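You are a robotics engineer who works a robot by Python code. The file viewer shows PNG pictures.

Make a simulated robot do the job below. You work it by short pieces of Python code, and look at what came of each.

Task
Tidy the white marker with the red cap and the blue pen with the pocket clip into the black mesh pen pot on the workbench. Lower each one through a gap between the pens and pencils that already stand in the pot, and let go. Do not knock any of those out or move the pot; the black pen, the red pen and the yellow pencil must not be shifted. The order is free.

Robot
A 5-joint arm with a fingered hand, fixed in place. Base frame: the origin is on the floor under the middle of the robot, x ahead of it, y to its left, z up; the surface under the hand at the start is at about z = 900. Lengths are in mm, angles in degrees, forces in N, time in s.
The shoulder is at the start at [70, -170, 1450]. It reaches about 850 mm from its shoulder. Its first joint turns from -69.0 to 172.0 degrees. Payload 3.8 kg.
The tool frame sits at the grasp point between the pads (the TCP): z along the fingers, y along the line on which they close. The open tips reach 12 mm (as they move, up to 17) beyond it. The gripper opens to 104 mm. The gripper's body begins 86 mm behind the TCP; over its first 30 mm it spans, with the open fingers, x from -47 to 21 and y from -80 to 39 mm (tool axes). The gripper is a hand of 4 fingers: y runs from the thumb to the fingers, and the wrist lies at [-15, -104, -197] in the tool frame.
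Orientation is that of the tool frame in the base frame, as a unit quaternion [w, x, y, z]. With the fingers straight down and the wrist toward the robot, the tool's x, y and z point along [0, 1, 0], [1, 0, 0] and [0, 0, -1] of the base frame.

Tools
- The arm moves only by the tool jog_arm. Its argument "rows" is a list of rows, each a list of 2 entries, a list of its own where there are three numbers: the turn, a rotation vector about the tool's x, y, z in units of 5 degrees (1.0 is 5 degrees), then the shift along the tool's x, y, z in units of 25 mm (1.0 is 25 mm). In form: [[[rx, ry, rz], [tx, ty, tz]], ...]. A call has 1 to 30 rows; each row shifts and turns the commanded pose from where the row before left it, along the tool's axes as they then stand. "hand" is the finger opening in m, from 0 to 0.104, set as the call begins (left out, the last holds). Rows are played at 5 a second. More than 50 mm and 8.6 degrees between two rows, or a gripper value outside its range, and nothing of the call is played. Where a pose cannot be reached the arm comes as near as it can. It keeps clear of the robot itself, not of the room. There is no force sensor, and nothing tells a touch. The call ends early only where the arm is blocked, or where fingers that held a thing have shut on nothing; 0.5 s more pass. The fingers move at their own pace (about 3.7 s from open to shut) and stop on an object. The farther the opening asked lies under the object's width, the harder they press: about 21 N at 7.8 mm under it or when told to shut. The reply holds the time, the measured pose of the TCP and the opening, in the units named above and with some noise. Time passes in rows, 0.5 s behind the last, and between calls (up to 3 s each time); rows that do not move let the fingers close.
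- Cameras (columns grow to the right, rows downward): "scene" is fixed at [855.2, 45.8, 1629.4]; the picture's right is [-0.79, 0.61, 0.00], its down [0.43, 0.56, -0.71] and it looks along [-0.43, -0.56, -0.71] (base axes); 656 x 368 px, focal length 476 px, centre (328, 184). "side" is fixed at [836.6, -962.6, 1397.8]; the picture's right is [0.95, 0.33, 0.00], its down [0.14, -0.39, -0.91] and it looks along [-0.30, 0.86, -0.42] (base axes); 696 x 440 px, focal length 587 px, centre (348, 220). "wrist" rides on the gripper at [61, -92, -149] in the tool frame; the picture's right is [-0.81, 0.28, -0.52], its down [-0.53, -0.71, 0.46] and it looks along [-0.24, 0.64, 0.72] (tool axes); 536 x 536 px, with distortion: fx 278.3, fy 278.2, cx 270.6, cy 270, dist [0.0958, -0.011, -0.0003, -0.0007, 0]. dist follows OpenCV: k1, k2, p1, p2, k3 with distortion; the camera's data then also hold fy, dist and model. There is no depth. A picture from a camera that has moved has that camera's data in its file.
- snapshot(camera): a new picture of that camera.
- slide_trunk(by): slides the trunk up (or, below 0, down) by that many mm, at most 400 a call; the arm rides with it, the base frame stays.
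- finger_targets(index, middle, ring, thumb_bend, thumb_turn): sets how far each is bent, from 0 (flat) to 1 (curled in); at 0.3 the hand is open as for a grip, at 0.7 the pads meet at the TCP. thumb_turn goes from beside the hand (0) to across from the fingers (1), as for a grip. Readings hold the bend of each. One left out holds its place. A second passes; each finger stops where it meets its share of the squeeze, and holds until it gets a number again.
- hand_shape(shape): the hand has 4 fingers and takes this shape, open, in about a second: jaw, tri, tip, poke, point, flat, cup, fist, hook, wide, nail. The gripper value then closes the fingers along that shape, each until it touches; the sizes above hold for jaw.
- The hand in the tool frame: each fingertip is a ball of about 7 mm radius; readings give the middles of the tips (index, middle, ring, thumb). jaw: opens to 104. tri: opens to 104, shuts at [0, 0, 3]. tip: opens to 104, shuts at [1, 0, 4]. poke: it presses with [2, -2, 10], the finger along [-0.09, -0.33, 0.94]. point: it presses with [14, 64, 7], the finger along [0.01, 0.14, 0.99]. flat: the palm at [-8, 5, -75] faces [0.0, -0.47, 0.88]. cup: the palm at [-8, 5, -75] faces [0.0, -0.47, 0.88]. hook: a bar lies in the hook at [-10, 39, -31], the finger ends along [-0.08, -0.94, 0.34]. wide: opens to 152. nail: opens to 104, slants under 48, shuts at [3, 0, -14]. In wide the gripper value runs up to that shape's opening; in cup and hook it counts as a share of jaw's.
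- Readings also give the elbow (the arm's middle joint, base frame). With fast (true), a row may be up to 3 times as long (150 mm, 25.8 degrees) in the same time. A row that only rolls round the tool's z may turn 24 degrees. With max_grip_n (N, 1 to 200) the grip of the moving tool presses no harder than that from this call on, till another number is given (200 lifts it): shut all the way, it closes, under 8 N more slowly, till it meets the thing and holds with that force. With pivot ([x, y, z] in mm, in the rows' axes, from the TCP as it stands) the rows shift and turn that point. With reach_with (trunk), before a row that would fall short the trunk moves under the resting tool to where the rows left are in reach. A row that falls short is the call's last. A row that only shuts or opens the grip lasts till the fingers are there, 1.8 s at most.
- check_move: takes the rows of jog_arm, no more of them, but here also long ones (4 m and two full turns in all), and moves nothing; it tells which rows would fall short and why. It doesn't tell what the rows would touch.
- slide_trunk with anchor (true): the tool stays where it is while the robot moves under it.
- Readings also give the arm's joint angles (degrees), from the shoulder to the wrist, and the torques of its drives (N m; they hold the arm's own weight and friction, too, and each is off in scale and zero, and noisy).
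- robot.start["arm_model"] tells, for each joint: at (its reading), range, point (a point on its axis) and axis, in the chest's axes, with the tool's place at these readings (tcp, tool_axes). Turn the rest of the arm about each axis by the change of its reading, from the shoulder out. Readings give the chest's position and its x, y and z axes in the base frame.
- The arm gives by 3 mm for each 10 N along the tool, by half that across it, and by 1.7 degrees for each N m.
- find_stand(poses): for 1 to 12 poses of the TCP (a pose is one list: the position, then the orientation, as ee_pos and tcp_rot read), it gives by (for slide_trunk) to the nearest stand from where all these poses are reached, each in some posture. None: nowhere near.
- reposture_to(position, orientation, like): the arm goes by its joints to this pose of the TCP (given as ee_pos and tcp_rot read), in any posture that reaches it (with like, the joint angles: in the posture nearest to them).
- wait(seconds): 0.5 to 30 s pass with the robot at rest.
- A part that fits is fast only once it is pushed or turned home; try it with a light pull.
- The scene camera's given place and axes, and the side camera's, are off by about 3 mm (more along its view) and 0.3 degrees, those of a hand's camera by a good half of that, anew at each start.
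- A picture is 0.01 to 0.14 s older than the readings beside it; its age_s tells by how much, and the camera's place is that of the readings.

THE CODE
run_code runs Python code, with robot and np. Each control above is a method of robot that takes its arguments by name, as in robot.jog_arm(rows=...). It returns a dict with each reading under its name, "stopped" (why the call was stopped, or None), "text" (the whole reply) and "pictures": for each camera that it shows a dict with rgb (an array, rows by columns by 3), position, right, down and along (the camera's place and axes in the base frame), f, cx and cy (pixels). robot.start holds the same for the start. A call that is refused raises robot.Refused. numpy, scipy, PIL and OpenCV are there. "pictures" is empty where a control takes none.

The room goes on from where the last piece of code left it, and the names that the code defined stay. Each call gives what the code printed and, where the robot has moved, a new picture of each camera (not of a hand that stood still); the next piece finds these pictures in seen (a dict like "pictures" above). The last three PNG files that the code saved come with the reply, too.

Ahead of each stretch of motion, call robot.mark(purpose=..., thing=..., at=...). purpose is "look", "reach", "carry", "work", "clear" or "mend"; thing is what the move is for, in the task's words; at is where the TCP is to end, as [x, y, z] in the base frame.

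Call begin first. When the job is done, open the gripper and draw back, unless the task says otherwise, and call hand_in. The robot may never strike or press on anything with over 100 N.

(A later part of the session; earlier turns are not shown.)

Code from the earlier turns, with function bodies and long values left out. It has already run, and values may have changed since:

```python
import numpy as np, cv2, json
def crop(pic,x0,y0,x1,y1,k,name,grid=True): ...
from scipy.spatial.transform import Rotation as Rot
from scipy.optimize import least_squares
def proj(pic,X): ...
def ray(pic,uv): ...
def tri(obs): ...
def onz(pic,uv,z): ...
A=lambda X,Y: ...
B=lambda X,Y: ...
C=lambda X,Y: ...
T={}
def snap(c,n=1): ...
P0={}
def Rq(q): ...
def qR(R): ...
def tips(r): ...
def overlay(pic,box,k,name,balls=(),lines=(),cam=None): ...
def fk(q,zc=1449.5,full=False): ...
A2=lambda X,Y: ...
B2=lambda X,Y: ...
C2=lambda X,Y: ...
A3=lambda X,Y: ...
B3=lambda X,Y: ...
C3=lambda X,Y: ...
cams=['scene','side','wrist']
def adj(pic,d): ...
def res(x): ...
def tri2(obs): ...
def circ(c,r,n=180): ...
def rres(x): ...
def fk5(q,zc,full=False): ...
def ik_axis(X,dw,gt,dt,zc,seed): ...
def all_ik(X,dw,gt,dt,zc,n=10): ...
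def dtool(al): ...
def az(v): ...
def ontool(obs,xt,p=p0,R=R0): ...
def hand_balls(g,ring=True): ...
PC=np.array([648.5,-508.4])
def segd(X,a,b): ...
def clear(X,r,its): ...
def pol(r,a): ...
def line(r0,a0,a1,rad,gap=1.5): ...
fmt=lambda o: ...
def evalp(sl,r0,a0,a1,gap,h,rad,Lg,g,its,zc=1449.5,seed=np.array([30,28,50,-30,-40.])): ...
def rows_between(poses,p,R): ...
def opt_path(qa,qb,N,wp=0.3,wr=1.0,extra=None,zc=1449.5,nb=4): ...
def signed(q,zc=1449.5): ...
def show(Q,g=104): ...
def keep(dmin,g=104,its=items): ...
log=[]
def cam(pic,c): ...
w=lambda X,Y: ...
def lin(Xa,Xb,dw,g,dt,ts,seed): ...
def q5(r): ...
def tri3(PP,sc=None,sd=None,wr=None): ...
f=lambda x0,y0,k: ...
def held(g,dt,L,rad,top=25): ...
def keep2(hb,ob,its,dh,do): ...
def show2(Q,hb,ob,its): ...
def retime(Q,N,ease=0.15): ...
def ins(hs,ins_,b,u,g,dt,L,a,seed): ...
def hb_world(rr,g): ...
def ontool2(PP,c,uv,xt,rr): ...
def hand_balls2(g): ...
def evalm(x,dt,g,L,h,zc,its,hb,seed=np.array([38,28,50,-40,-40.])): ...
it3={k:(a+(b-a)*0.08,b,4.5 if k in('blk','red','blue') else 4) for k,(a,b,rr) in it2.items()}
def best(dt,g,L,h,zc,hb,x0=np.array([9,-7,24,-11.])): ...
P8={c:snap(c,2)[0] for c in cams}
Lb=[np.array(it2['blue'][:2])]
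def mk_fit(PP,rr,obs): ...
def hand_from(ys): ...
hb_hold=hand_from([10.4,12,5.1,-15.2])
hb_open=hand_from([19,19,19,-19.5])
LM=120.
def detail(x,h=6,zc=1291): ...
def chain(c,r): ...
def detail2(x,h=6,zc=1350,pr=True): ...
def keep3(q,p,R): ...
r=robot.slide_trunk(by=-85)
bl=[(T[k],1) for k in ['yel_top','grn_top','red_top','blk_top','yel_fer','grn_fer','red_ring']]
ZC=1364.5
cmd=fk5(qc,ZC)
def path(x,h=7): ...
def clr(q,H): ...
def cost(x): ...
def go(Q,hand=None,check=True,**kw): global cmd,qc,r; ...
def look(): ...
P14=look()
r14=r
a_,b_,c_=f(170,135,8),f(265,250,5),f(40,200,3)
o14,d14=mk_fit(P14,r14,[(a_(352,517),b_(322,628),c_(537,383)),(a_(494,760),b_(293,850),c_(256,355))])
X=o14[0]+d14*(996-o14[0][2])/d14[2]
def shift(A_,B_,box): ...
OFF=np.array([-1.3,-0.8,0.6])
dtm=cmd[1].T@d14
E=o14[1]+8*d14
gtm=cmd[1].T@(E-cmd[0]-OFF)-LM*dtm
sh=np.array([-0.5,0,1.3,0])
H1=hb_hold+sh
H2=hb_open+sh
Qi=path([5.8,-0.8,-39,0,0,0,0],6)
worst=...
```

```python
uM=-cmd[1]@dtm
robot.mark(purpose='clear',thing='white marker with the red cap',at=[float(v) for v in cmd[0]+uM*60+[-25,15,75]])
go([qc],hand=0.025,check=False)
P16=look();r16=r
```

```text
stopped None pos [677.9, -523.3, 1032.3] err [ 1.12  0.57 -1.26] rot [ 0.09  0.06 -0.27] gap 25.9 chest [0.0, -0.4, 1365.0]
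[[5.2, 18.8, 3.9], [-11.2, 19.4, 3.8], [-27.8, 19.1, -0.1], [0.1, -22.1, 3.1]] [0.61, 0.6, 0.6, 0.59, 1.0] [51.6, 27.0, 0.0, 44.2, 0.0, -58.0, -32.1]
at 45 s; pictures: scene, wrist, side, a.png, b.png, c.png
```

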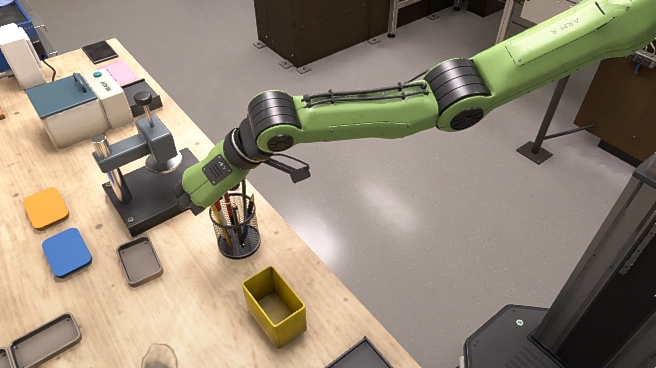

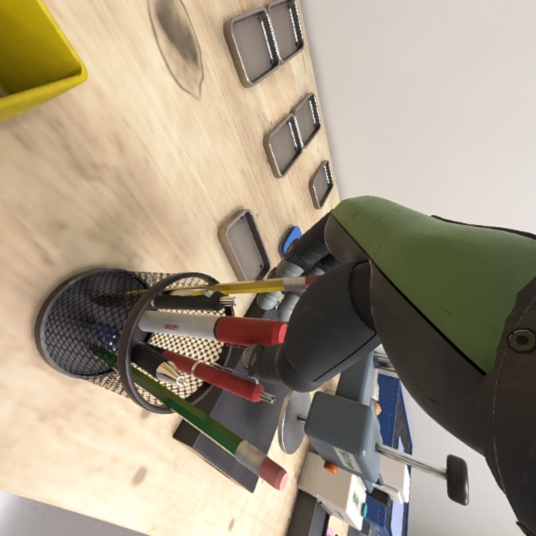

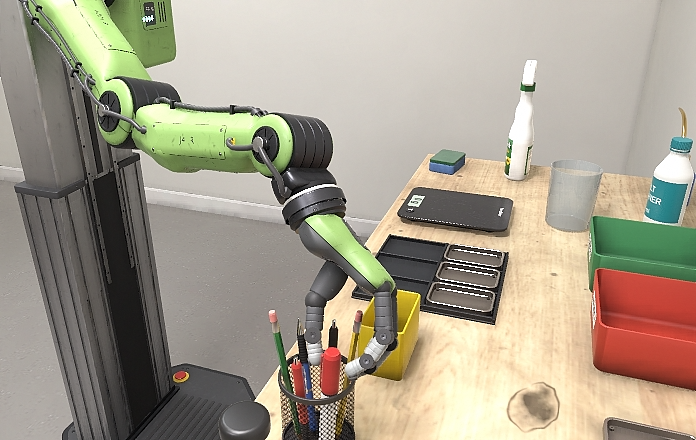

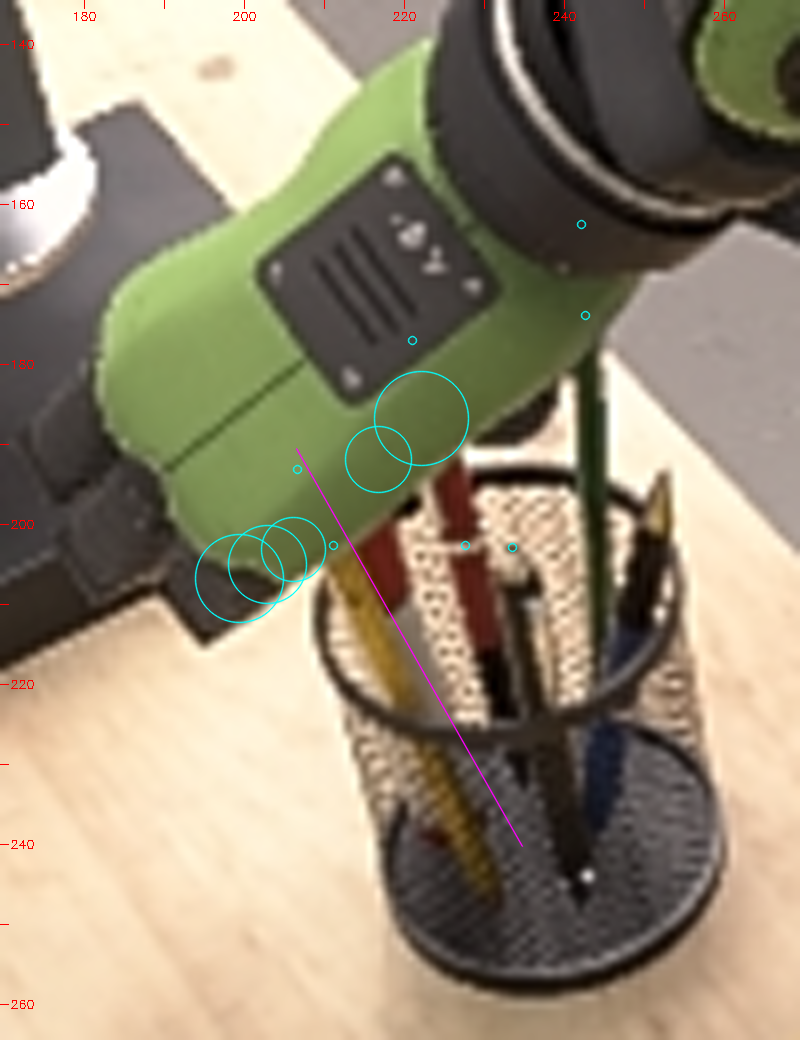

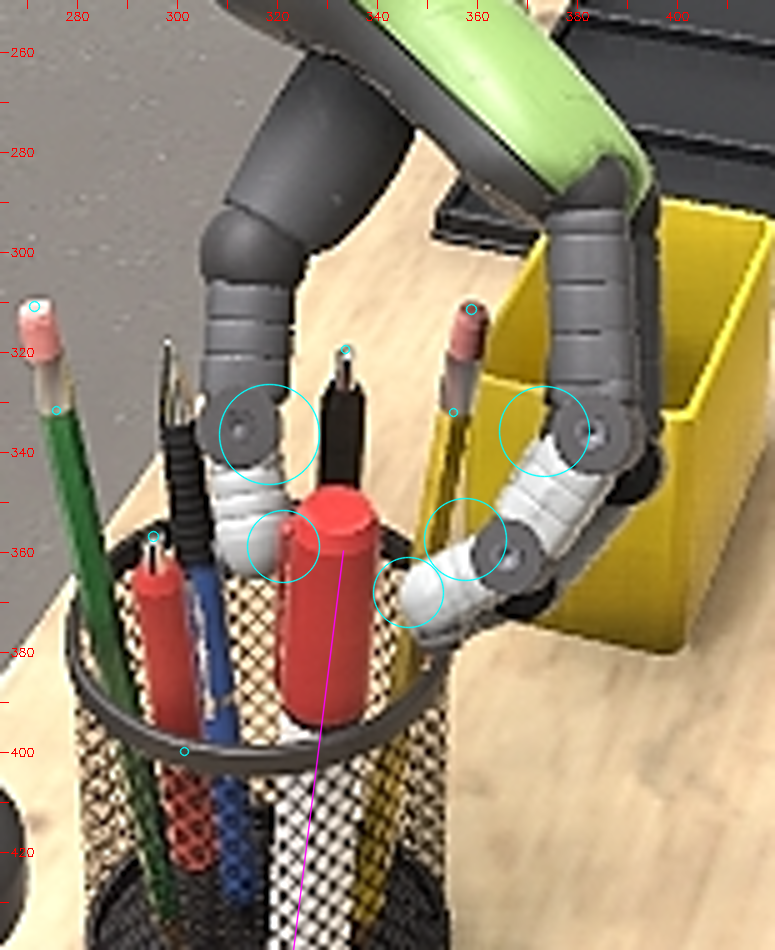

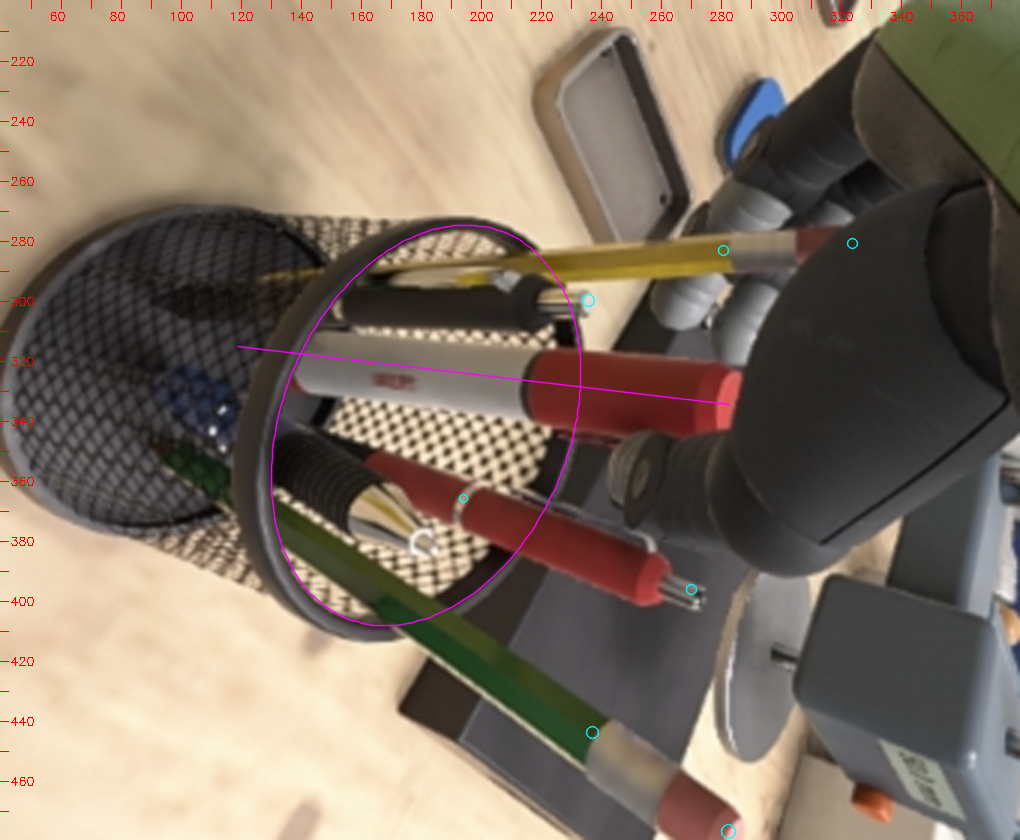

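```python
P17={c:snap(c,2)[0] for c in cams}
ring,e=tri3(P16,None,b_(322,700),c_(537,385));print('ring',ring,e)
top,e=tri3(P16,None,b_(336,513),c_(748,403));print('top',top,e)
bot=onz(cam(P16['scene'],'scene'),a_(452,825),904);print('bot',bot,bot[:2]-PC)
print('pot',shift(P0['side'],P17['side'],(274,370,290,410)),'grn',shift(P0['side'],P17['side'],(264,305,282,335)),'red',shift(P0['side'],P17['side'],(288,360,298,390)),'mk',shift(P16['side'],P17['side'],(318,344,342,396)))
um=(top-bot)/np.linalg.norm(top-bot)
it4=dict(it3,marker=(bot,top-6*um,9))
H3=hand_from([18.8,19.4,19.1,-22.1]);H3[:21]=hb_open[:21];H3=H3+sh
def clr3(q):
    p,R=fk5(q,ZC);return clear(p+OFF+H3[:,:3]@R.T,H3[:,3],it4)
print(fmt(clr3(qc)))
X0=cmd[0]+OFF+cmd[1]@gtm;Qo=[];q=qc
for dx,dy,dz in [(0,0,3),(0.5,-.5,10),(2,-2,21),(4,-4,35),(5,-5,51),(5,-4,68),(2,0,86),(-5,7,104),(-16,17,121),(-29,28,135),(-41,38,145),(-48,44,150)]:
    q,e=ik_axis(X0+[dx,dy,dz]-OFF,-uM,gtm,dtm,ZC,q);Qo.append(q);print(dz,q.round(0),'%.1f'%e,fmt(clr3(q)))
crop(P17['side'],285,320,385,440,8,'b.png');crop(P17['wrist'],120,250,320,420,5,'c.png');
```

```text
ring [ 668.33 -525.38  994.81] [array([-0.4,  0.1]), array([ 0.2, -0.5])]
top [ 674.59 -529.84 1046.4 ] [array([ 0.8, -0.1]), array([-0.4,  1.2])]
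bot [ 663.95 -529.81  904.  ] [ 15.45 -21.41]
pot (array([0.  , 0.05], dtype=float32), 0.998) grn (array([-0.02, -0.04], dtype=float32), 0.953) red (array([-0.02,  0.04], dtype=float32), 0.989) mk (array([0., 0.], dtype=float32), 1.0)
yel 10.7 blk 21.3 grn 24.8 red 8.3 blue 31.0 marker 2.9 rim 21.7
3 [ 52.  27.  45. -58. -32.] 0.0 yel 10.3 blk 23.0 grn 25.3 red 8.6 blue 32.6 marker 3.1 rim 24.6
10 [ 52.  27.  45. -59. -33.] 0.0 yel 9.8 blk 27.5 grn 26.7 red 9.3 blue 37.2 marker 3.0 rim 31.5
21 [ 53.  27.  46. -61. -33.] 0.0 yel 11.2 blk 35.1 grn 29.4 red 12.0 blue 45.4 marker 5.6 rim 42.6
35 [ 54.  28.  46. -62. -34.] 0.0 yel 14.0 blk 45.4 grn 33.3 red 20.9 blue 56.1 marker 14.8 rim 56.8
51 [ 56.  28.  47. -64. -34.] 0.0 yel 19.1 blk 56.8 grn 40.1 red 34.4 blue 67.9 marker 26.8 rim 72.8
68 [ 57.  28.  48. -66. -35.] 0.0 yel 26.2 blk 67.6 grn 48.0 red 50.1 blue 79.0 marker 41.3 rim 89.5
86 [ 57.  28.  52. -70. -35.] 0.0 yel 34.8 blk 78.5 grn 55.4 red 67.3 blue 88.6 marker 57.2 rim 106.8
104 [ 56.  28.  57. -75. -34.] 0.0 yel 46.6 blk 86.7 grn 64.2 red 85.4 blue 98.2 marker 73.8 rim 124.3
121 [ 55.  29.  64. -80. -33.] 0.0 yel 61.2 blk 95.4 grn 75.0 red 103.8 blue 107.9 marker 91.1 rim 141.5
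135 [ 53.  29.  70. -86. -32.] 0.0 yel 76.7 blk 104.5 grn 86.8 red 116.9 blue 117.6 marker 107.6 rim 156.1
145 [ 52.  29.  75. -90. -32.] 0.0 yel 90.4 blk 112.7 grn 97.6 red 128.3 blue 122.4 marker 121.3 rim 165.8
150 [ 51.  29.  78. -92. -31.] 0.0 yel 98.3 blk 117.7 grn 104.1 red 134.9 blue 125.4 marker 129.1 rim 170.4
at 45 s; pictures: b.png, c.png
```

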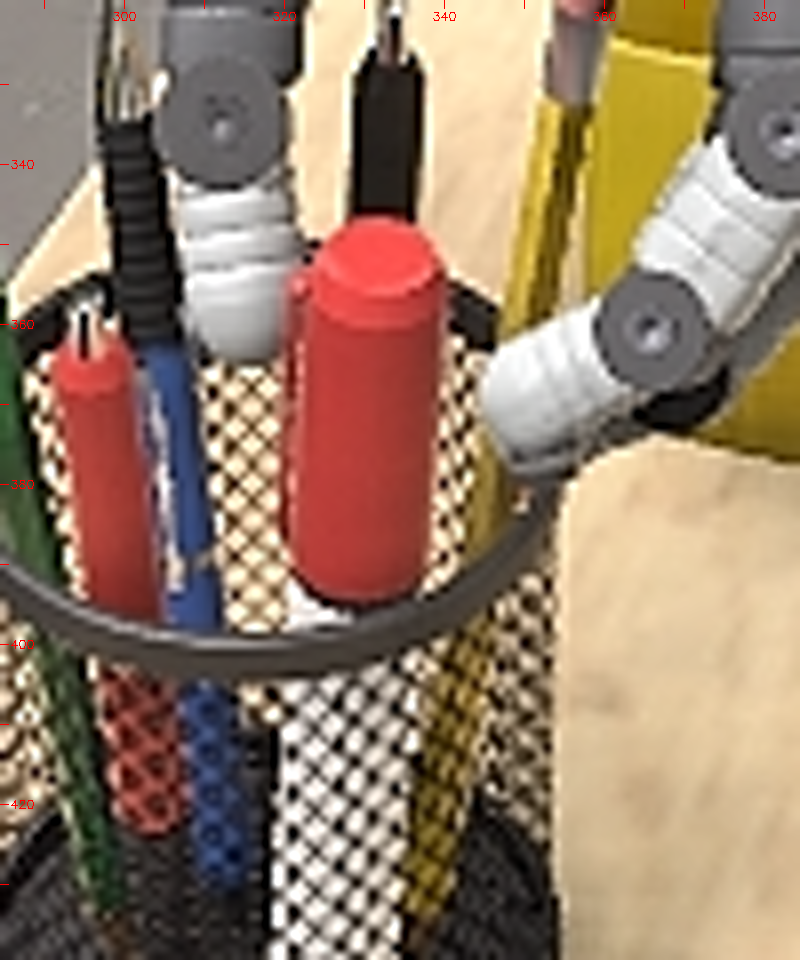

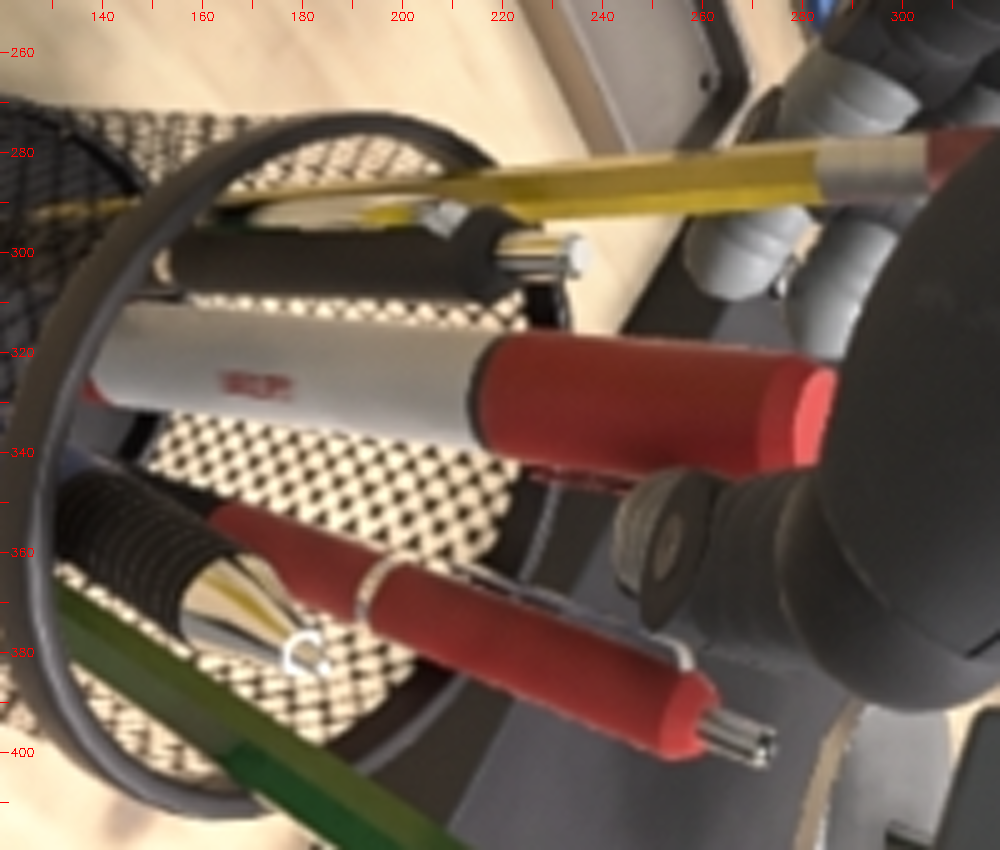

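```python
def ringpts(c,u,rad,n=60):
    a=np.cross(u,[1,0,0]);a/=np.linalg.norm(a);b=np.cross(u,a);t=np.linspace(0,2*np.pi,n)[:,None];return c+rad*(np.cos(t)*a+np.sin(t)*b)
S17,W17,C17=cam(P17['side'],'side'),cam(P17['wrist'],'wrist'),cam(P17['scene'],'scene')
b_,c_=f(285,320,8),f(120,250,5)
# register the wrist camera on the known standing items
c16=f(40,200,3)
known=[('yel_fer',c_(818,178)),('blk_top',c_(570,256)),('red_top',c_(762,742)),('red_ring',c_(378,595)),('grn_fer',c16(594,735)),('blk_ring',c_(172,256))]
dW=least_squares(lambda d:np.concatenate([(proj(adj(W17,d),T[k])[0]-uv)/1.5 for k,uv in known]+[d[:3]/1.2,d[3:]/0.25]),np.zeros(6));print(dW.x,dW.fun)
W17=adj(W17,dW.x)
def dline(c,uv,X,u):
    o,d=ray(c,uv);n=np.cross(d,u);n/=np.linalg.norm(n);return abs((X-o)@n)
def dring(c,uv,X,u,rad):
    return np.linalg.norm(proj(c,ringpts(X,u,rad,400))-uv,axis=1).min()*((X-c['position'])@c['along'])/c['f']
def fr(x):
    X=x[:3];u=np.array([x[3],x[4],1]);u/=np.linalg.norm(u);rc,rb=x[5:7];o=[]
    for c,uv in [(S17,b_(445,295)),(S17,b_(428,555)),(W17,c_(520,332)),(W17,c_(760,349)),(W17,c_(510,456)),(W17,c_(740,473))]: o.append(dline(c,uv,X,u)-rc)
    for c,uv in [(W17,c_(470,333)),(W17,c_(470,448)),(W17,c_(140,303)),(W17,c_(140,407)),(S17,b_(272,940)),(S17,b_(400,940)),(S17,b_(285,610))]: o.append(dline(c,uv,X,u)-rb)
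    for c,uv in [(S17,b_(358,601)),(W17,c_(481,395))]: o.append(dring(c,uv,X+u*0.7,u,rc))
    o+=list((proj(S17,X+47.5*u)[0]-b_(380,255)))
    o+=[(rc-9)/0.5,(rb-8.3)/0.5]
    return o
sf=least_squares(fr,[668.3,-525.4,995.5,0.03,-0.03,9,8.3]);print(sf.x,np.array(sf.fun))
Xr=sf.x[:3];um=np.array([*sf.x[3:5],1]);um/=np.linalg.norm(um);print('r',np.linalg.norm(Xr[:2]-PC),az(Xr[:2]-PC),'bottom',Xr-88*um-[*PC,0],'top',Xr+47.5*um)
L=[ringpts(Xr+um*t,um,rd) for t,rd in [(47.5,7),(44,9),(0,9),(-80,8.3),(-88,8.3)]]+[circ([*PC,997],38)]
overlay(P17['scene'],(205,190,265,262),13,'a.png',[],L,C17)
overlay(P17['side'],(275,330,370,440),8,'b.png',[],L,S17)
overlay(P17['wrist'],(100,250,320,420),5,'c.png',[],L,W17)
```

```text
[-0.03 -0.34  0.34  0.1  -0.07  0.09] [-1.32 -0.59  1.64  0.24 -0.87 -0.32 -0.58 -1.06  0.02  0.79  0.65  0.28 -0.02 -0.28  0.28  0.42 -0.28  0.35]
[ 669.92 -526.48  996.55    0.06    0.01    8.5     8.36] [-0.35 -0.07 -0.17  0.05  0.11 -1.54 -0.7  -0.13  0.29 -0.26  0.03  0.16  0.85  0.08  0.16  0.15 -0.07 -1.01  0.11]
r 28.031468421101636 -40.16784972826712 bottom [ 16.09 -19.06 908.71] top [ 672.8  -525.95 1043.96]
at 45 s; pictures: a.png, b.png, c.png
```

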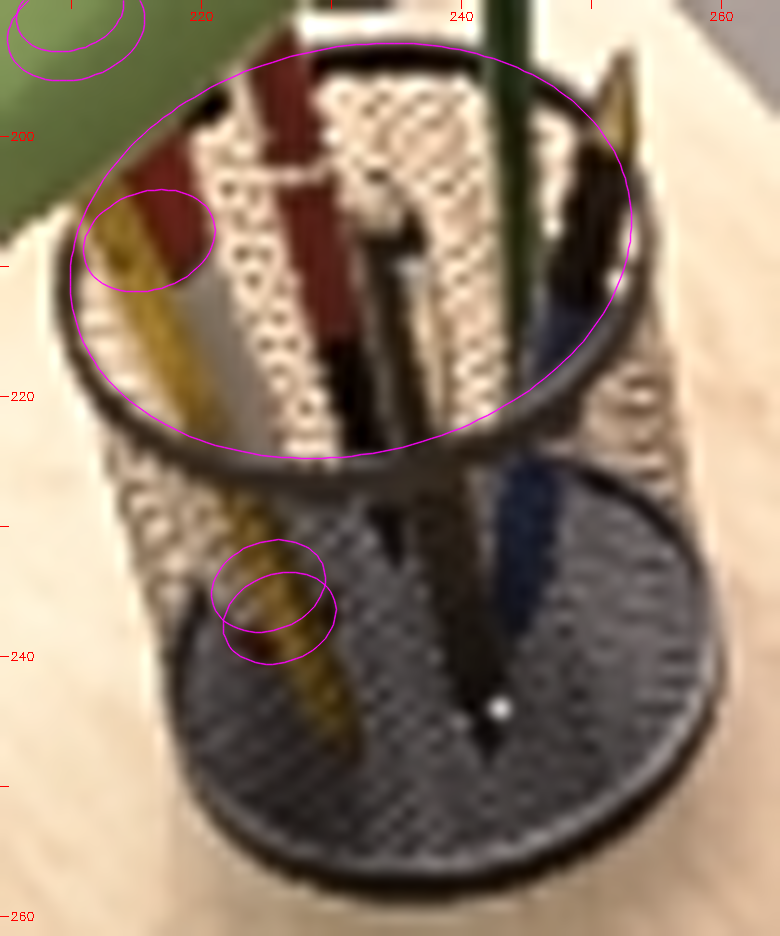

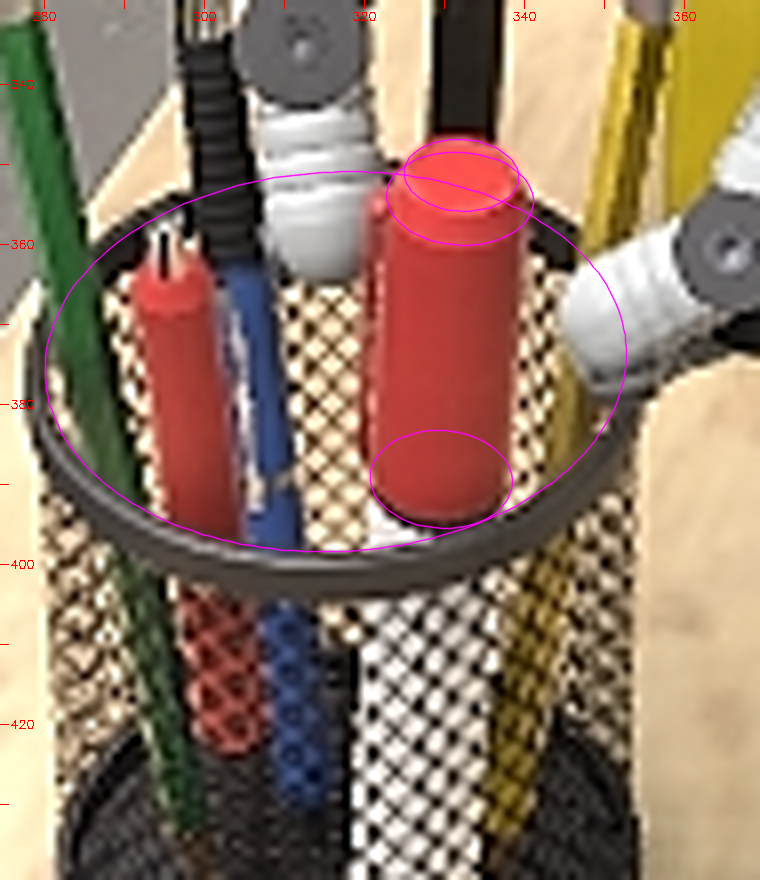

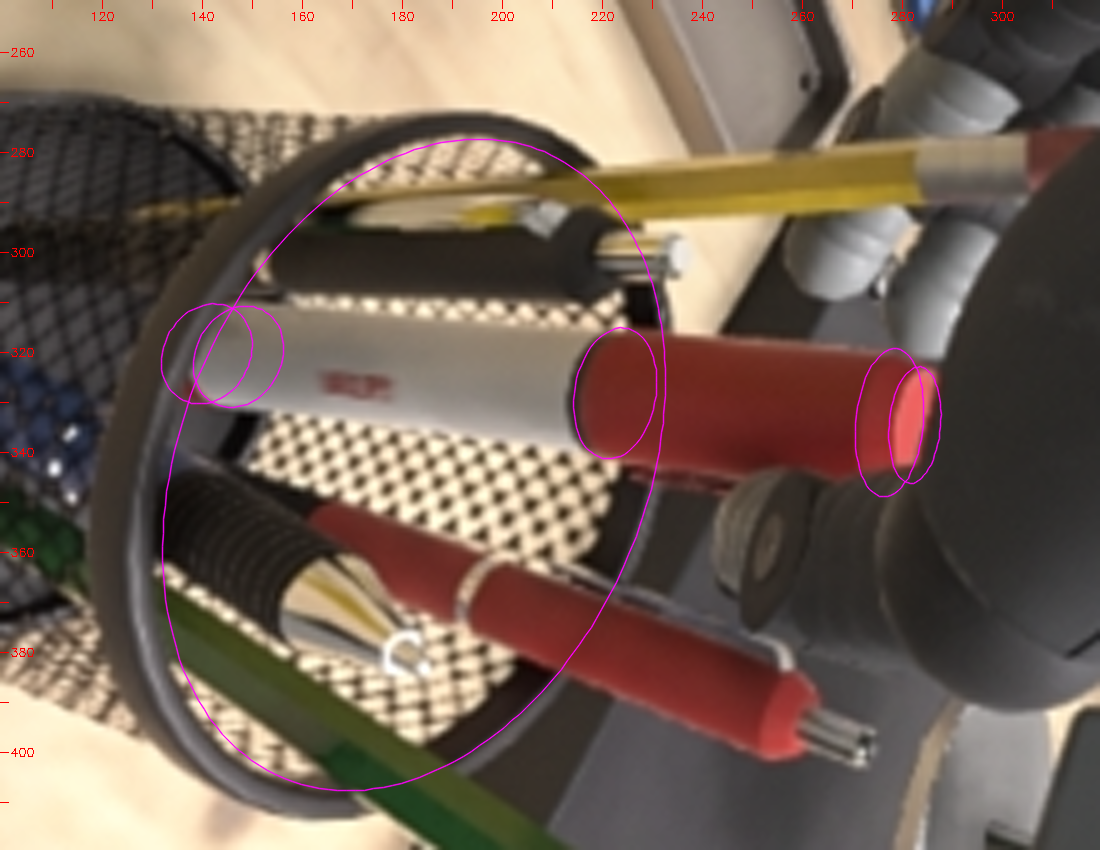

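```python
it4=dict(it3,marker=(Xr-80*um,Xr+42*um,9))
pw=cmd[0]+OFF+np.array([0.7,0.5,-0.6])
print(pw+(np.array(r16['fingertips'])+sh[:3])@cmd[1].T)
def parts(ys,dv):
    H=hand_from(ys);H[:21]=hb_open[:21]+(hb_open[:21]-hb_hold[:21])*(ys[0]-19)/8.6;H=H+sh
    q,e=ik_axis(X0+dv-OFF,-uM,gtm,dtm,ZC,qc);p,R=fk5(q,ZC);W=p+(pw-cmd[0])+H[:,:3]@R.T;s_=''
    for it in ['marker','yel','red','blk']:
        a,b,rr=it4[it];dd=segd(W,a,b)-H[:,3]-rr
        s_+=' %s '%it+','.join('%.1f'%dd[i:j].min() for i,j in [(0,21),(21,42),(42,63),(63,84),(84,200)])
    m=W[41];c=Xr+um*(m[2]-Xr[2]);print(ys,np.round(dv,1),s_,'normal az %.0f z %.0f'%(az(c-m),m[2]))
for ys in [[18.8,19.4,19.1,-22.1],[26,15,19.1,-22.1],[26,13,19.1,-22.1]]:
    for dist in [0,4,8,12]:
        parts(ys,dist*np.array([np.cos(np.radians(150)),np.sin(np.radians(150)),0]))
```

```text
[[ 695.18 -521.78 1023.63]
 [ 697.6  -534.97 1033.09]
 [ 699.45 -546.14 1045.84]
 [ 655.29 -527.25 1032.49]]
[18.8, 19.4, 19.1, -22.1] [-0.  0.  0.]  marker 8.0,11.2,18.4,0.6,59.7 yel 11.5,21.0,25.5,26.5,14.9 red 45.5,44.8,46.6,9.0,87.1 blk 45.6,61.4,71.9,20.4,47.4 normal az 159 z 1032
[18.8, 19.4, 19.1, -22.1] [-3.5  2.   0. ]  marker 5.2,7.3,14.5,4.0,59.5 yel 7.8,17.7,22.1,29.2,14.2 red 43.1,41.7,43.1,8.8,86.4 blk 42.2,57.8,68.4,19.7,46.0 normal az 161 z 1032
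[18.8, 19.4, 19.1, -22.1] [-6.9  4.   0. ]  marker 2.8,3.4,10.7,7.7,59.4 yel 4.1,14.2,18.8,31.7,13.9 red 40.8,38.6,39.6,9.3,85.7 blk 38.8,54.3,65.0,19.3,44.5 normal az 162 z 1032
[18.8, 19.4, 19.1, -22.1] [-10.4   6.    0. ]  marker 1.0,-0.5,6.9,11.4,59.6 yel 0.2,10.9,15.6,34.1,14.0 red 38.8,35.7,36.2,10.5,84.9 blk 35.1,50.9,61.6,19.4,43.2 normal az 165 z 1032
[26, 15, 19.1, -22.1] [-0.  0.  0.]  marker 15.2,7.0,18.4,0.6,59.7 yel 14.2,20.0,25.5,26.5,14.9 red 52.3,40.7,46.6,9.0,87.1 blk 48.3,58.8,71.9,20.4,47.4 normal az 156 z 1034
[26, 15, 19.1, -22.1] [-3.5  2.   0. ]  marker 12.2,3.1,14.5,4.0,59.5 yel 12.4,16.5,22.1,29.2,14.2 red 49.8,37.6,43.1,8.8,86.4 blk 45.1,55.3,68.4,19.7,46.0 normal az 157 z 1034
[26, 15, 19.1, -22.1] [-6.9  4.   0. ]  marker 9.5,-0.9,10.7,7.7,59.4 yel 9.6,13.0,18.8,31.7,13.9 red 47.3,34.6,39.6,9.3,85.7 blk 41.8,51.9,65.0,19.3,44.5 normal az 159 z 1034
[26, 15, 19.1, -22.1] [-10.4   6.    0. ]  marker 7.1,-4.8,6.9,11.4,59.6 yel 5.9,9.6,15.6,34.1,14.0 red 45.1,31.8,36.2,10.5,84.9 blk 38.5,48.5,61.6,19.4,43.2 normal az 162 z 1034
[26, 13, 19.1, -22.1] [-0.  0.  0.]  marker 15.2,5.1,18.4,0.6,59.7 yel 14.2,19.4,25.5,26.5,14.9 red 52.3,38.8,46.6,9.0,87.1 blk 48.3,57.6,71.9,20.4,47.4 normal az 155 z 1034
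[26, 13, 19.1, -22.1] [-3.5  2.   0. ]  marker 12.2,1.2,14.5,4.0,59.5 yel 12.4,15.9,22.1,29.2,14.2 red 49.8,35.8,43.1,8.8,86.4 blk 45.1,54.2,68.4,19.7,46.0 normal az 155 z 1034
[26, 13, 19.1, -22.1] [-6.9  4.   0. ]  marker 9.5,-2.8,10.7,7.7,59.4 yel 9.6,12.4,18.8,31.7,13.9 red 47.3,32.8,39.6,9.3,85.7 blk 41.8,50.8,65.0,19.3,44.5 normal az 157 z 1034
[26, 13, 19.1, -22.1] [-10.4   6.    0. ]  marker 7.1,-6.7,6.9,11.4,59.6 yel 5.9,9.0,15.6,34.1,14.0 red 45.1,30.1,36.2,10.5,84.9 blk 38.5,47.5,61.6,19.4,43.2 normal az 159 z 1034
at 45 s; pictures: none, as the robot has not moved
```

```python
dv=np.array([np.cos(np.radians(152)),np.sin(np.radians(152)),0])
robot.mark(purpose='mend',thing='white marker with the red cap',at=[float(v) for v in pw+10*dv])
r=robot.finger_targets(index=0.55,middle=0.65);log.append(r);print(r['fingertips'],r['bend'],r['ee_pos'])
ys=[t[1] for t in r['fingertips']]
dist=float(np.clip(5.1+(ys[1]-13)*0.95+4.8,8,12));parts(ys,dist*dv)
if ys[0]>23.5 and 11<ys[1]<16.5:
    Q=[];q=qc
    for t_ in [.2,.45,.65,.8,.92,1]:
        q,e=ik_axis(X0+dist*t_*dv-OFF,-uM,gtm,dtm,ZC,q);Q.append(q)
    go(Q)
P18={c:snap(c,2)[0] for c in cams};r18=r
overlay(P18['scene'],(205,190,265,262),13,'a.png',bl,L,C17)
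overlay(P18['side'],(265,300,385,440),7,'b.png',bl,L,S17)
overlay(P18['wrist'],(100,250,320,420),5,'c.png',bl,L,cam(P18['wrist'],'wrist'))
```

```text
[[6.4, 27.3, 3.7], [-10.9, 14.7, 4.7], [-27.8, 19.1, -0.1], [-0.1, -21.3, 2.4]] [0.55, 0.65, 0.6, 0.6, 1.0] [678.0, -523.3, 1032.4]
[27.3, 14.7, 19.1, -21.3] [-10.2   5.4   0. ]  marker 8.2,-4.7,7.5,10.3,59.3 yel 7.3,9.8,16.0,33.5,13.7 red 46.2,31.6,36.4,10.2,84.7 blk 39.3,49.0,62.2,19.4,43.2 normal az 159 z 1034
stopped None pos [666.9, -518.5, 1031.7] err [ 0.18 -0.02 -1.84] rot [ 0.08 -0.03 -0.22] gap 33.0 chest [0.0, -0.4, 1365.0]
[[6.4, 27.3, 3.7], [-10.9, 14.7, 4.7], [-27.8, 19.1, -0.1], [-0.1, -21.3, 2.4]] [0.55, 0.65, 0.6, 0.6, 1.0] [48.0, 27.3, 0.0, 50.6, 0.0, -61.3, -30.2]
at 48 s; pictures: scene, wrist, side, a.png, b.png, c.png
```

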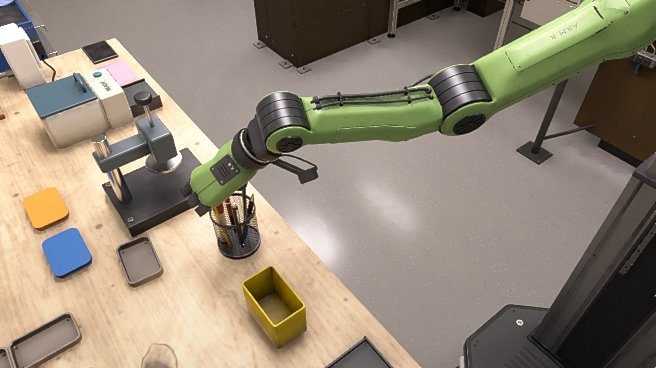

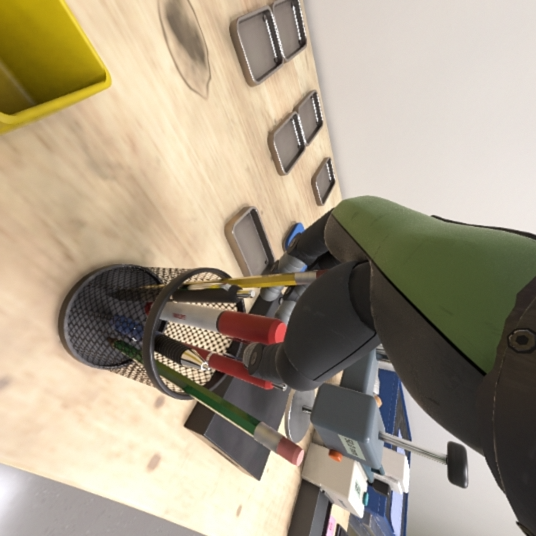

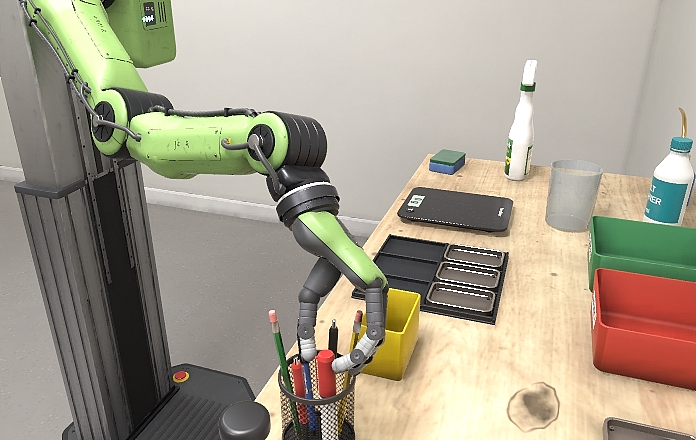

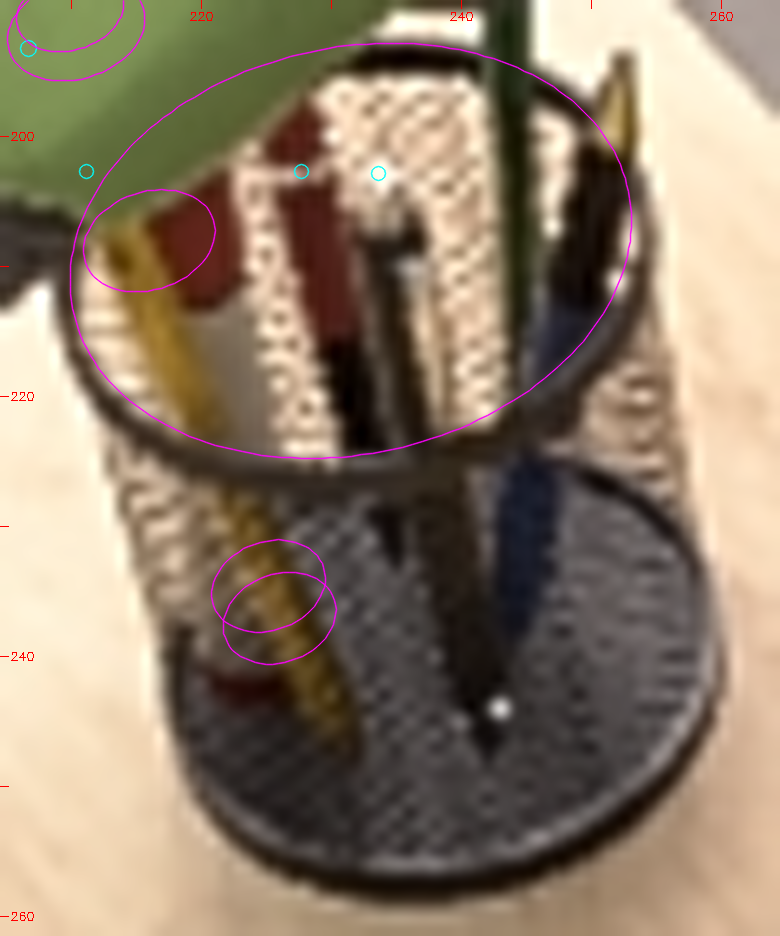

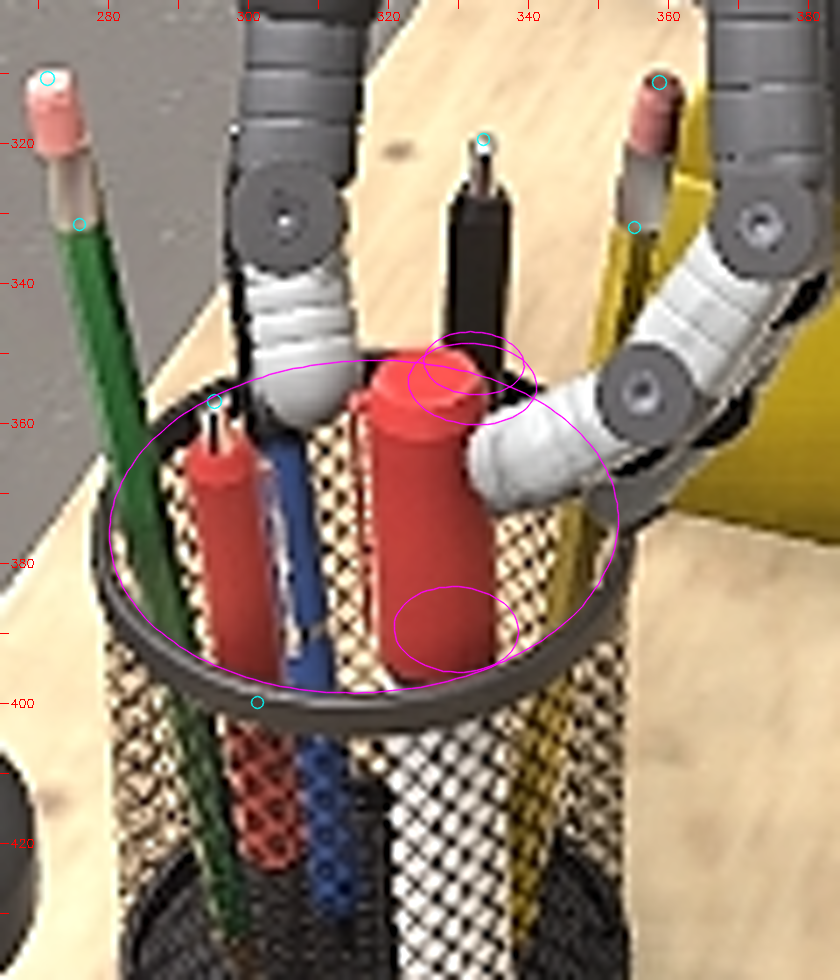

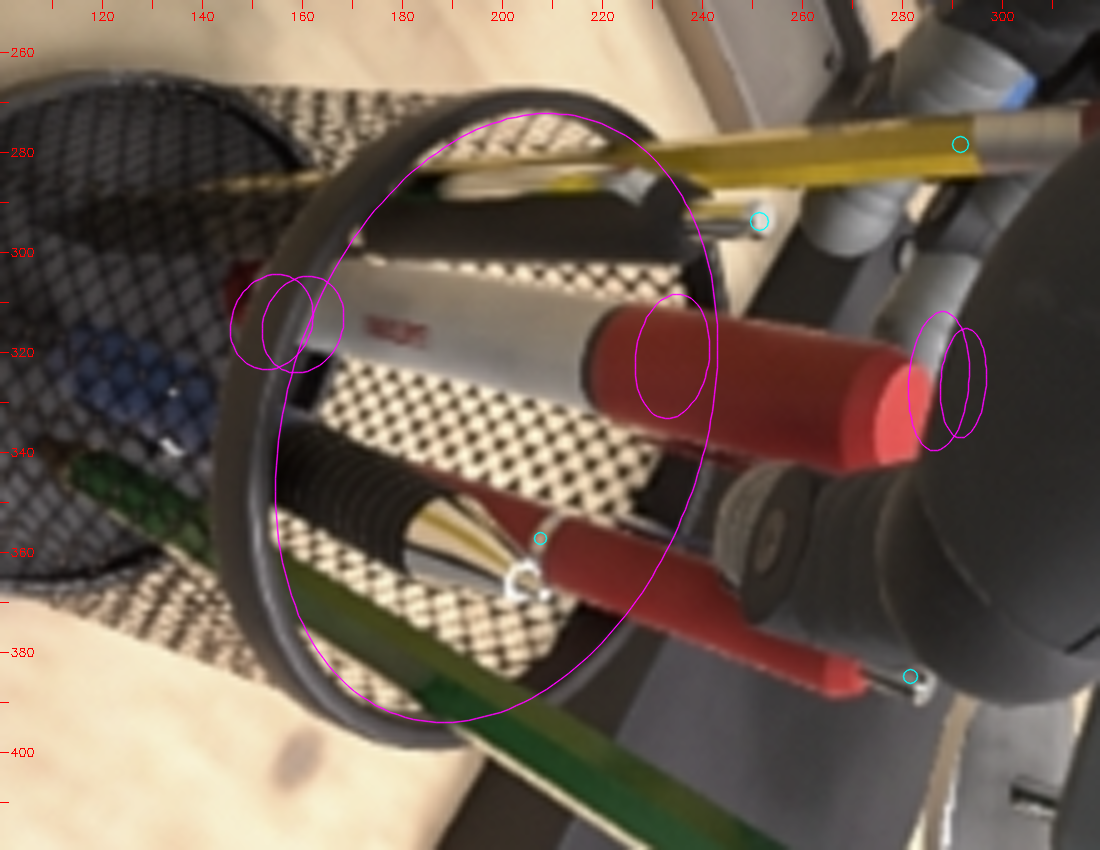

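```python
b_,c_,a_=f(265,300,7),f(100,250,5),f(205,190,13)
W18=cam(P18['wrist'],'wrist')
known=[('yel_fer',c_(975,145)),('blk_top',c_(757,220)),('red_top',c_(918,684)),('red_ring',c_(548,540)),('blk_ring',c_(360,228))]
dW=least_squares(lambda d:np.concatenate([(proj(adj(W18,d),T[k])[0]-uv)/1.5 for k,uv in known]+[d[:3]/1.2,d[3:]/0.25]),np.zeros(6));W18=adj(W18,dW.x)
def fr(x):
    X=x[:3];u=np.array([x[3],x[4],1]);u/=np.linalg.norm(u);o=[]
    o+=list((proj(S17,X+47.5*u)[0]-b_(425,378)))+list((proj(W18,X+47.5*u)[0]-c_(903,413))*0.6)
    for c,uv in [(W18,c_(630,304)),(W18,c_(615,428)),(S17,b_(495,600)),(S17,b_(378,630))]: o.append(dline(c,uv,X,u)-8.9)
    for c,uv in [(W18,c_(330,355)),(W18,c_(570,412)),(W18,c_(570,298)),(S17,b_(392,960)),(S17,b_(510,960))]: o.append(dline(c,uv,X,u)-8.2)
    for c,uv in [(W18,c_(593,365)),(C17,a_(205,310)),(S17,b_(440,684))]: o.append(dring(c,uv,X+u*0.7,u,8.9))
    o.append(dring(C17,a_(255,706),X-88*u,u,8.3))
    return o
sf=least_squares(fr,[666,-524,991,-0.05,0.0]);print(sf.x,np.array(sf.fun))
Xr=sf.x[:3];um=np.array([*sf.x[3:5],1]);um/=np.linalg.norm(um);B_=Xr-88*um;print('tilt',np.degrees(np.arccos(um[2])),'bottom',B_-[*PC,0],'top',Xr+47.5*um)
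X1=cmd[0]+OFF+cmd[1]@gtm;pw=np.array(r['ee_pos'])*0.6+(cmd[0]+OFF)*0.4
steps=[(1.2,-.5,1),(3,-1.4,3.5),(5,-2.4,8),(7,-3.5,16),(9,-5,28),(11,-6,44),(12,-6,62),(10,-3,81),(4,3,101),(-7,13,120),(-20,24,135),(-32,34,146),(-39,40,151)]
X0=X1
for mk in [(Xr-80*um,Xr+42*um,9),(B_+[0,0,8],B_+[0,0,129],9)]:
    it4['marker']=mk
    for d_ in [(0,0,0)]+steps[:8]: parts(ys,np.array(d_,float))
```

```text
[ 666.49 -524.89  990.55   -0.03    0.02] [ 0.23 -0.18 -0.25  0.59 -0.32  0.35 -0.35 -0.32 -0.35  0.26 -0.18  0.69  0.72  0.46  0.71  0.19  0.03]
tilt 2.3198055608136694 bottom [ 20.94 -18.48 902.62] top [ 664.9  -523.81 1038.01]
[27.3, 14.7, 19.1, -21.3] [0. 0. 0.]  marker 12.6,2.4,15.8,3.6,64.1 yel 7.0,9.1,15.6,34.1,12.8 red 45.4,30.9,35.7,9.5,83.8 blk 38.7,49.1,62.1,19.8,42.4 normal az 158 z 1033
[27.3, 14.7, 19.1, -21.3] [ 1.2 -0.5  1. ]  marker 13.6,3.7,17.4,2.4,65.0 yel 8.1,10.5,17.1,33.4,13.7 red 46.3,31.9,37.0,9.4,84.8 blk 40.1,50.2,63.4,20.2,43.7 normal az 158 z 1034
[27.3, 14.7, 19.1, -21.3] [ 3.  -1.4  3.5]  marker 15.2,6.1,20.2,0.7,67.1 yel 9.5,12.8,20.2,32.5,15.7 red 47.8,33.6,39.0,9.3,86.9 blk 42.7,52.0,65.2,21.4,46.5 normal az 158 z 1037
[27.3, 14.7, 19.1, -21.3] [ 5.  -2.4  8. ]  marker 17.2,9.4,24.3,0.0,70.4 yel 10.2,16.1,24.3,31.5,19.4 red 49.5,35.5,41.6,9.6,90.3 blk 46.3,54.1,67.5,24.0,51.1 normal az 158 z 1041
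[27.3, 14.7, 19.1, -21.3] [ 7.  -3.5 16. ]  marker 19.5,15.1,30.7,3.3,76.4 yel 11.1,20.4,30.5,31.0,25.0 red 51.5,37.8,45.6,10.5,96.1 blk 49.8,56.6,70.6,29.0,58.8 normal az 157 z 1049
[27.3, 14.7, 19.1, -21.3] [ 9. -5. 28.]  marker 24.9,24.5,40.5,12.7,85.5 yel 13.7,24.4,36.7,31.3,34.5 red 53.6,42.3,52.3,15.5,104.2 blk 53.9,60.7,76.0,37.0,69.9 normal az 156 z 1061
[27.3, 14.7, 19.1, -21.3] [11. -6. 44.]  marker 35.4,38.3,54.2,27.6,98.8 yel 16.5,29.0,44.2,33.7,48.7 red 58.8,51.2,62.9,27.7,115.4 blk 59.5,67.7,84.1,48.0,84.5 normal az 155 z 1077
[27.3, 14.7, 19.1, -21.3] [12. -6. 62.]  marker 49.2,54.3,69.7,45.1,114.5 yel 22.3,36.0,52.7,39.2,65.5 red 67.4,63.4,75.9,43.8,128.7 blk 67.5,77.1,94.1,60.0,101.0 normal az 156 z 1095
[27.3, 14.7, 19.1, -21.3] [10. -3. 81.]  marker 64.3,70.7,85.3,64.1,131.9 yel 30.0,45.5,62.1,48.5,83.9 red 78.2,76.9,89.4,61.8,144.0 blk 75.9,86.6,103.8,72.2,117.8 normal az 159 z 1114
[27.3, 14.7, 19.1, -21.3] [0. 0. 0.]  marker 9.7,-2.6,11.5,8.4,64.9 yel 7.0,9.1,15.6,34.1,12.8 red 45.4,30.9,35.7,9.5,83.8 blk 38.7,49.1,62.1,19.8,42.4 normal az 158 z 1033
[27.3, 14.7, 19.1, -21.3] [ 1.2 -0.5  1. ]  marker 10.6,-1.2,13.1,7.1,65.8 yel 8.1,10.5,17.1,33.4,13.7 red 46.3,31.9,37.0,9.4,84.8 blk 40.1,50.2,63.4,20.2,43.7 normal az 158 z 1034
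[27.3, 14.7, 19.1, -21.3] [ 3.  -1.4  3.5]  marker 12.0,1.3,16.0,5.4,67.8 yel 9.5,12.8,20.2,32.5,15.7 red 47.8,33.6,39.0,9.3,86.9 blk 42.7,52.0,65.2,21.4,46.5 normal az 158 z 1037
[27.3, 14.7, 19.1, -21.3] [ 5.  -2.4  8. ]  marker 13.6,5.1,20.4,4.5,71.3 yel 10.2,16.1,24.3,31.5,19.4 red 49.5,35.5,41.6,9.6,90.3 blk 46.3,54.1,67.5,24.0,51.1 normal az 158 z 1041
[27.3, 14.7, 19.1, -21.3] [ 7.  -3.5 16. ]  marker 15.9,11.4,27.2,7.0,77.2 yel 11.1,20.4,30.5,31.0,25.0 red 51.5,37.8,45.6,10.5,96.1 blk 49.8,56.6,70.6,29.0,58.8 normal az 157 z 1049
[27.3, 14.7, 19.1, -21.3] [ 9. -5. 28.]  marker 21.8,21.8,37.7,15.3,86.3 yel 13.7,24.4,36.7,31.3,34.5 red 53.6,42.3,52.3,15.5,104.2 blk 53.9,60.7,76.0,37.0,69.9 normal az 156 z 1061
[27.3, 14.7, 19.1, -21.3] [11. -6. 44.]  marker 33.0,36.4,51.9,29.4,99.5 yel 16.5,29.0,44.2,33.7,48.7 red 58.8,51.2,62.9,27.7,115.4 blk 59.5,67.7,84.1,48.0,84.5 normal az 155 z 1077
[27.3, 14.7, 19.1, -21.3] [12. -6. 62.]  marker 47.5,53.0,68.1,46.6,115.2 yel 22.3,36.0,52.7,39.2,65.5 red 67.4,63.4,75.9,43.8,128.7 blk 67.5,77.1,94.1,60.0,101.0 normal az 156 z 1095
[27.3, 14.7, 19.1, -21.3] [10. -3. 81.]  marker 63.3,70.0,84.3,65.7,132.7 yel 30.0,45.5,62.1,48.5,83.9 red 78.2,76.9,89.4,61.8,144.0 blk 75.9,86.6,103.8,72.2,117.8 normal az 159 z 1114
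at 48 s; pictures: none, as the robot has not moved
```

```python
steps=[(1,-.4,0.7),(2.3,-1.1,2.8),(3.6,-1.8,7.5),(5.5,-3,16),(8,-4.5,28),(10,-6,44),(11,-6,62),(9,-3,81),(3,3,101),(-8,13,120),(-21,24,135),(-33,34,146),(-40,40,151)]
Q=[];q=qc
for d_ in steps:
    q,e=ik_axis(X1+d_-OFF,-uM,gtm,dtm,ZC,q);assert e<0.3;Q.append(q)
robot.mark(purpose='clear',thing='white marker with the red cap',at=[float(v) for v in fk5(Q[-1],ZC)[0]])
go(Q)
P19={c:snap(c,3)[0] for c in cams}
overlay(P19['scene'],(195,152,275,265),9,'a.png',bl,Lb+[circ([*PC,997],38)],C17)
overlay(P19['side'],(260,300,380,440),7,'b.png',bl,Lb+[circ([*PC,997],38)],S17)
crop(P19['wrist'],0,200,200,420,5,'c.png')
print('pot',shift(P0['scene'],P19['scene'],(220,250,262,262)),shift(P0['side'],P19['side'],(274,370,290,410)))
print('grn',shift(P0['scene'],P19['scene'],(236,160,250,185)),'red',shift(P0['side'],P19['side'],(288,360,298,390)),'yel',shift(P8['side'],P19['side'],(348,306,366,345)),'blk',shift(P0['side'],P19['side'],(325,315,342,345)))
print('box',shift(P0['scene'],P19['scene'],(268,318,310,352)))
```

```text
stopped None pos [625.7, -477.3, 1184.2] err [-1.28  1.24 -0.29] rot [-0.16  0.04  0.06] gap 33.0 chest [0.0, -0.3, 1365.0]
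[[6.4, 27.3, 3.7], [-10.9, 14.7, 4.7], [-27.8, 19.1, -0.1], [-0.1, -21.3, 2.4]] [0.55, 0.65, 0.6, 0.6, 1.0] [50.5, 29.0, 0.0, 79.8, 0.0, -93.3, -31.1]
pot (array([-0.4,  0. ], dtype=float32), 0.942) (array([0.02, 0.05], dtype=float32), 0.998)
grn (array([0.  , 0.04], dtype=float32), 0.997) red (array([-0.08,  0.05], dtype=float32), 0.984) yel (array([ 0.13, -0.03], dtype=float32), 0.895) blk (array([ 0.02, -0.09], dtype=float32), 0.998)
box (array([-0.17,  0.41], dtype=float32), 0.887)
at 51 s; pictures: scene, wrist, side, a.png, b.png, c.png
```

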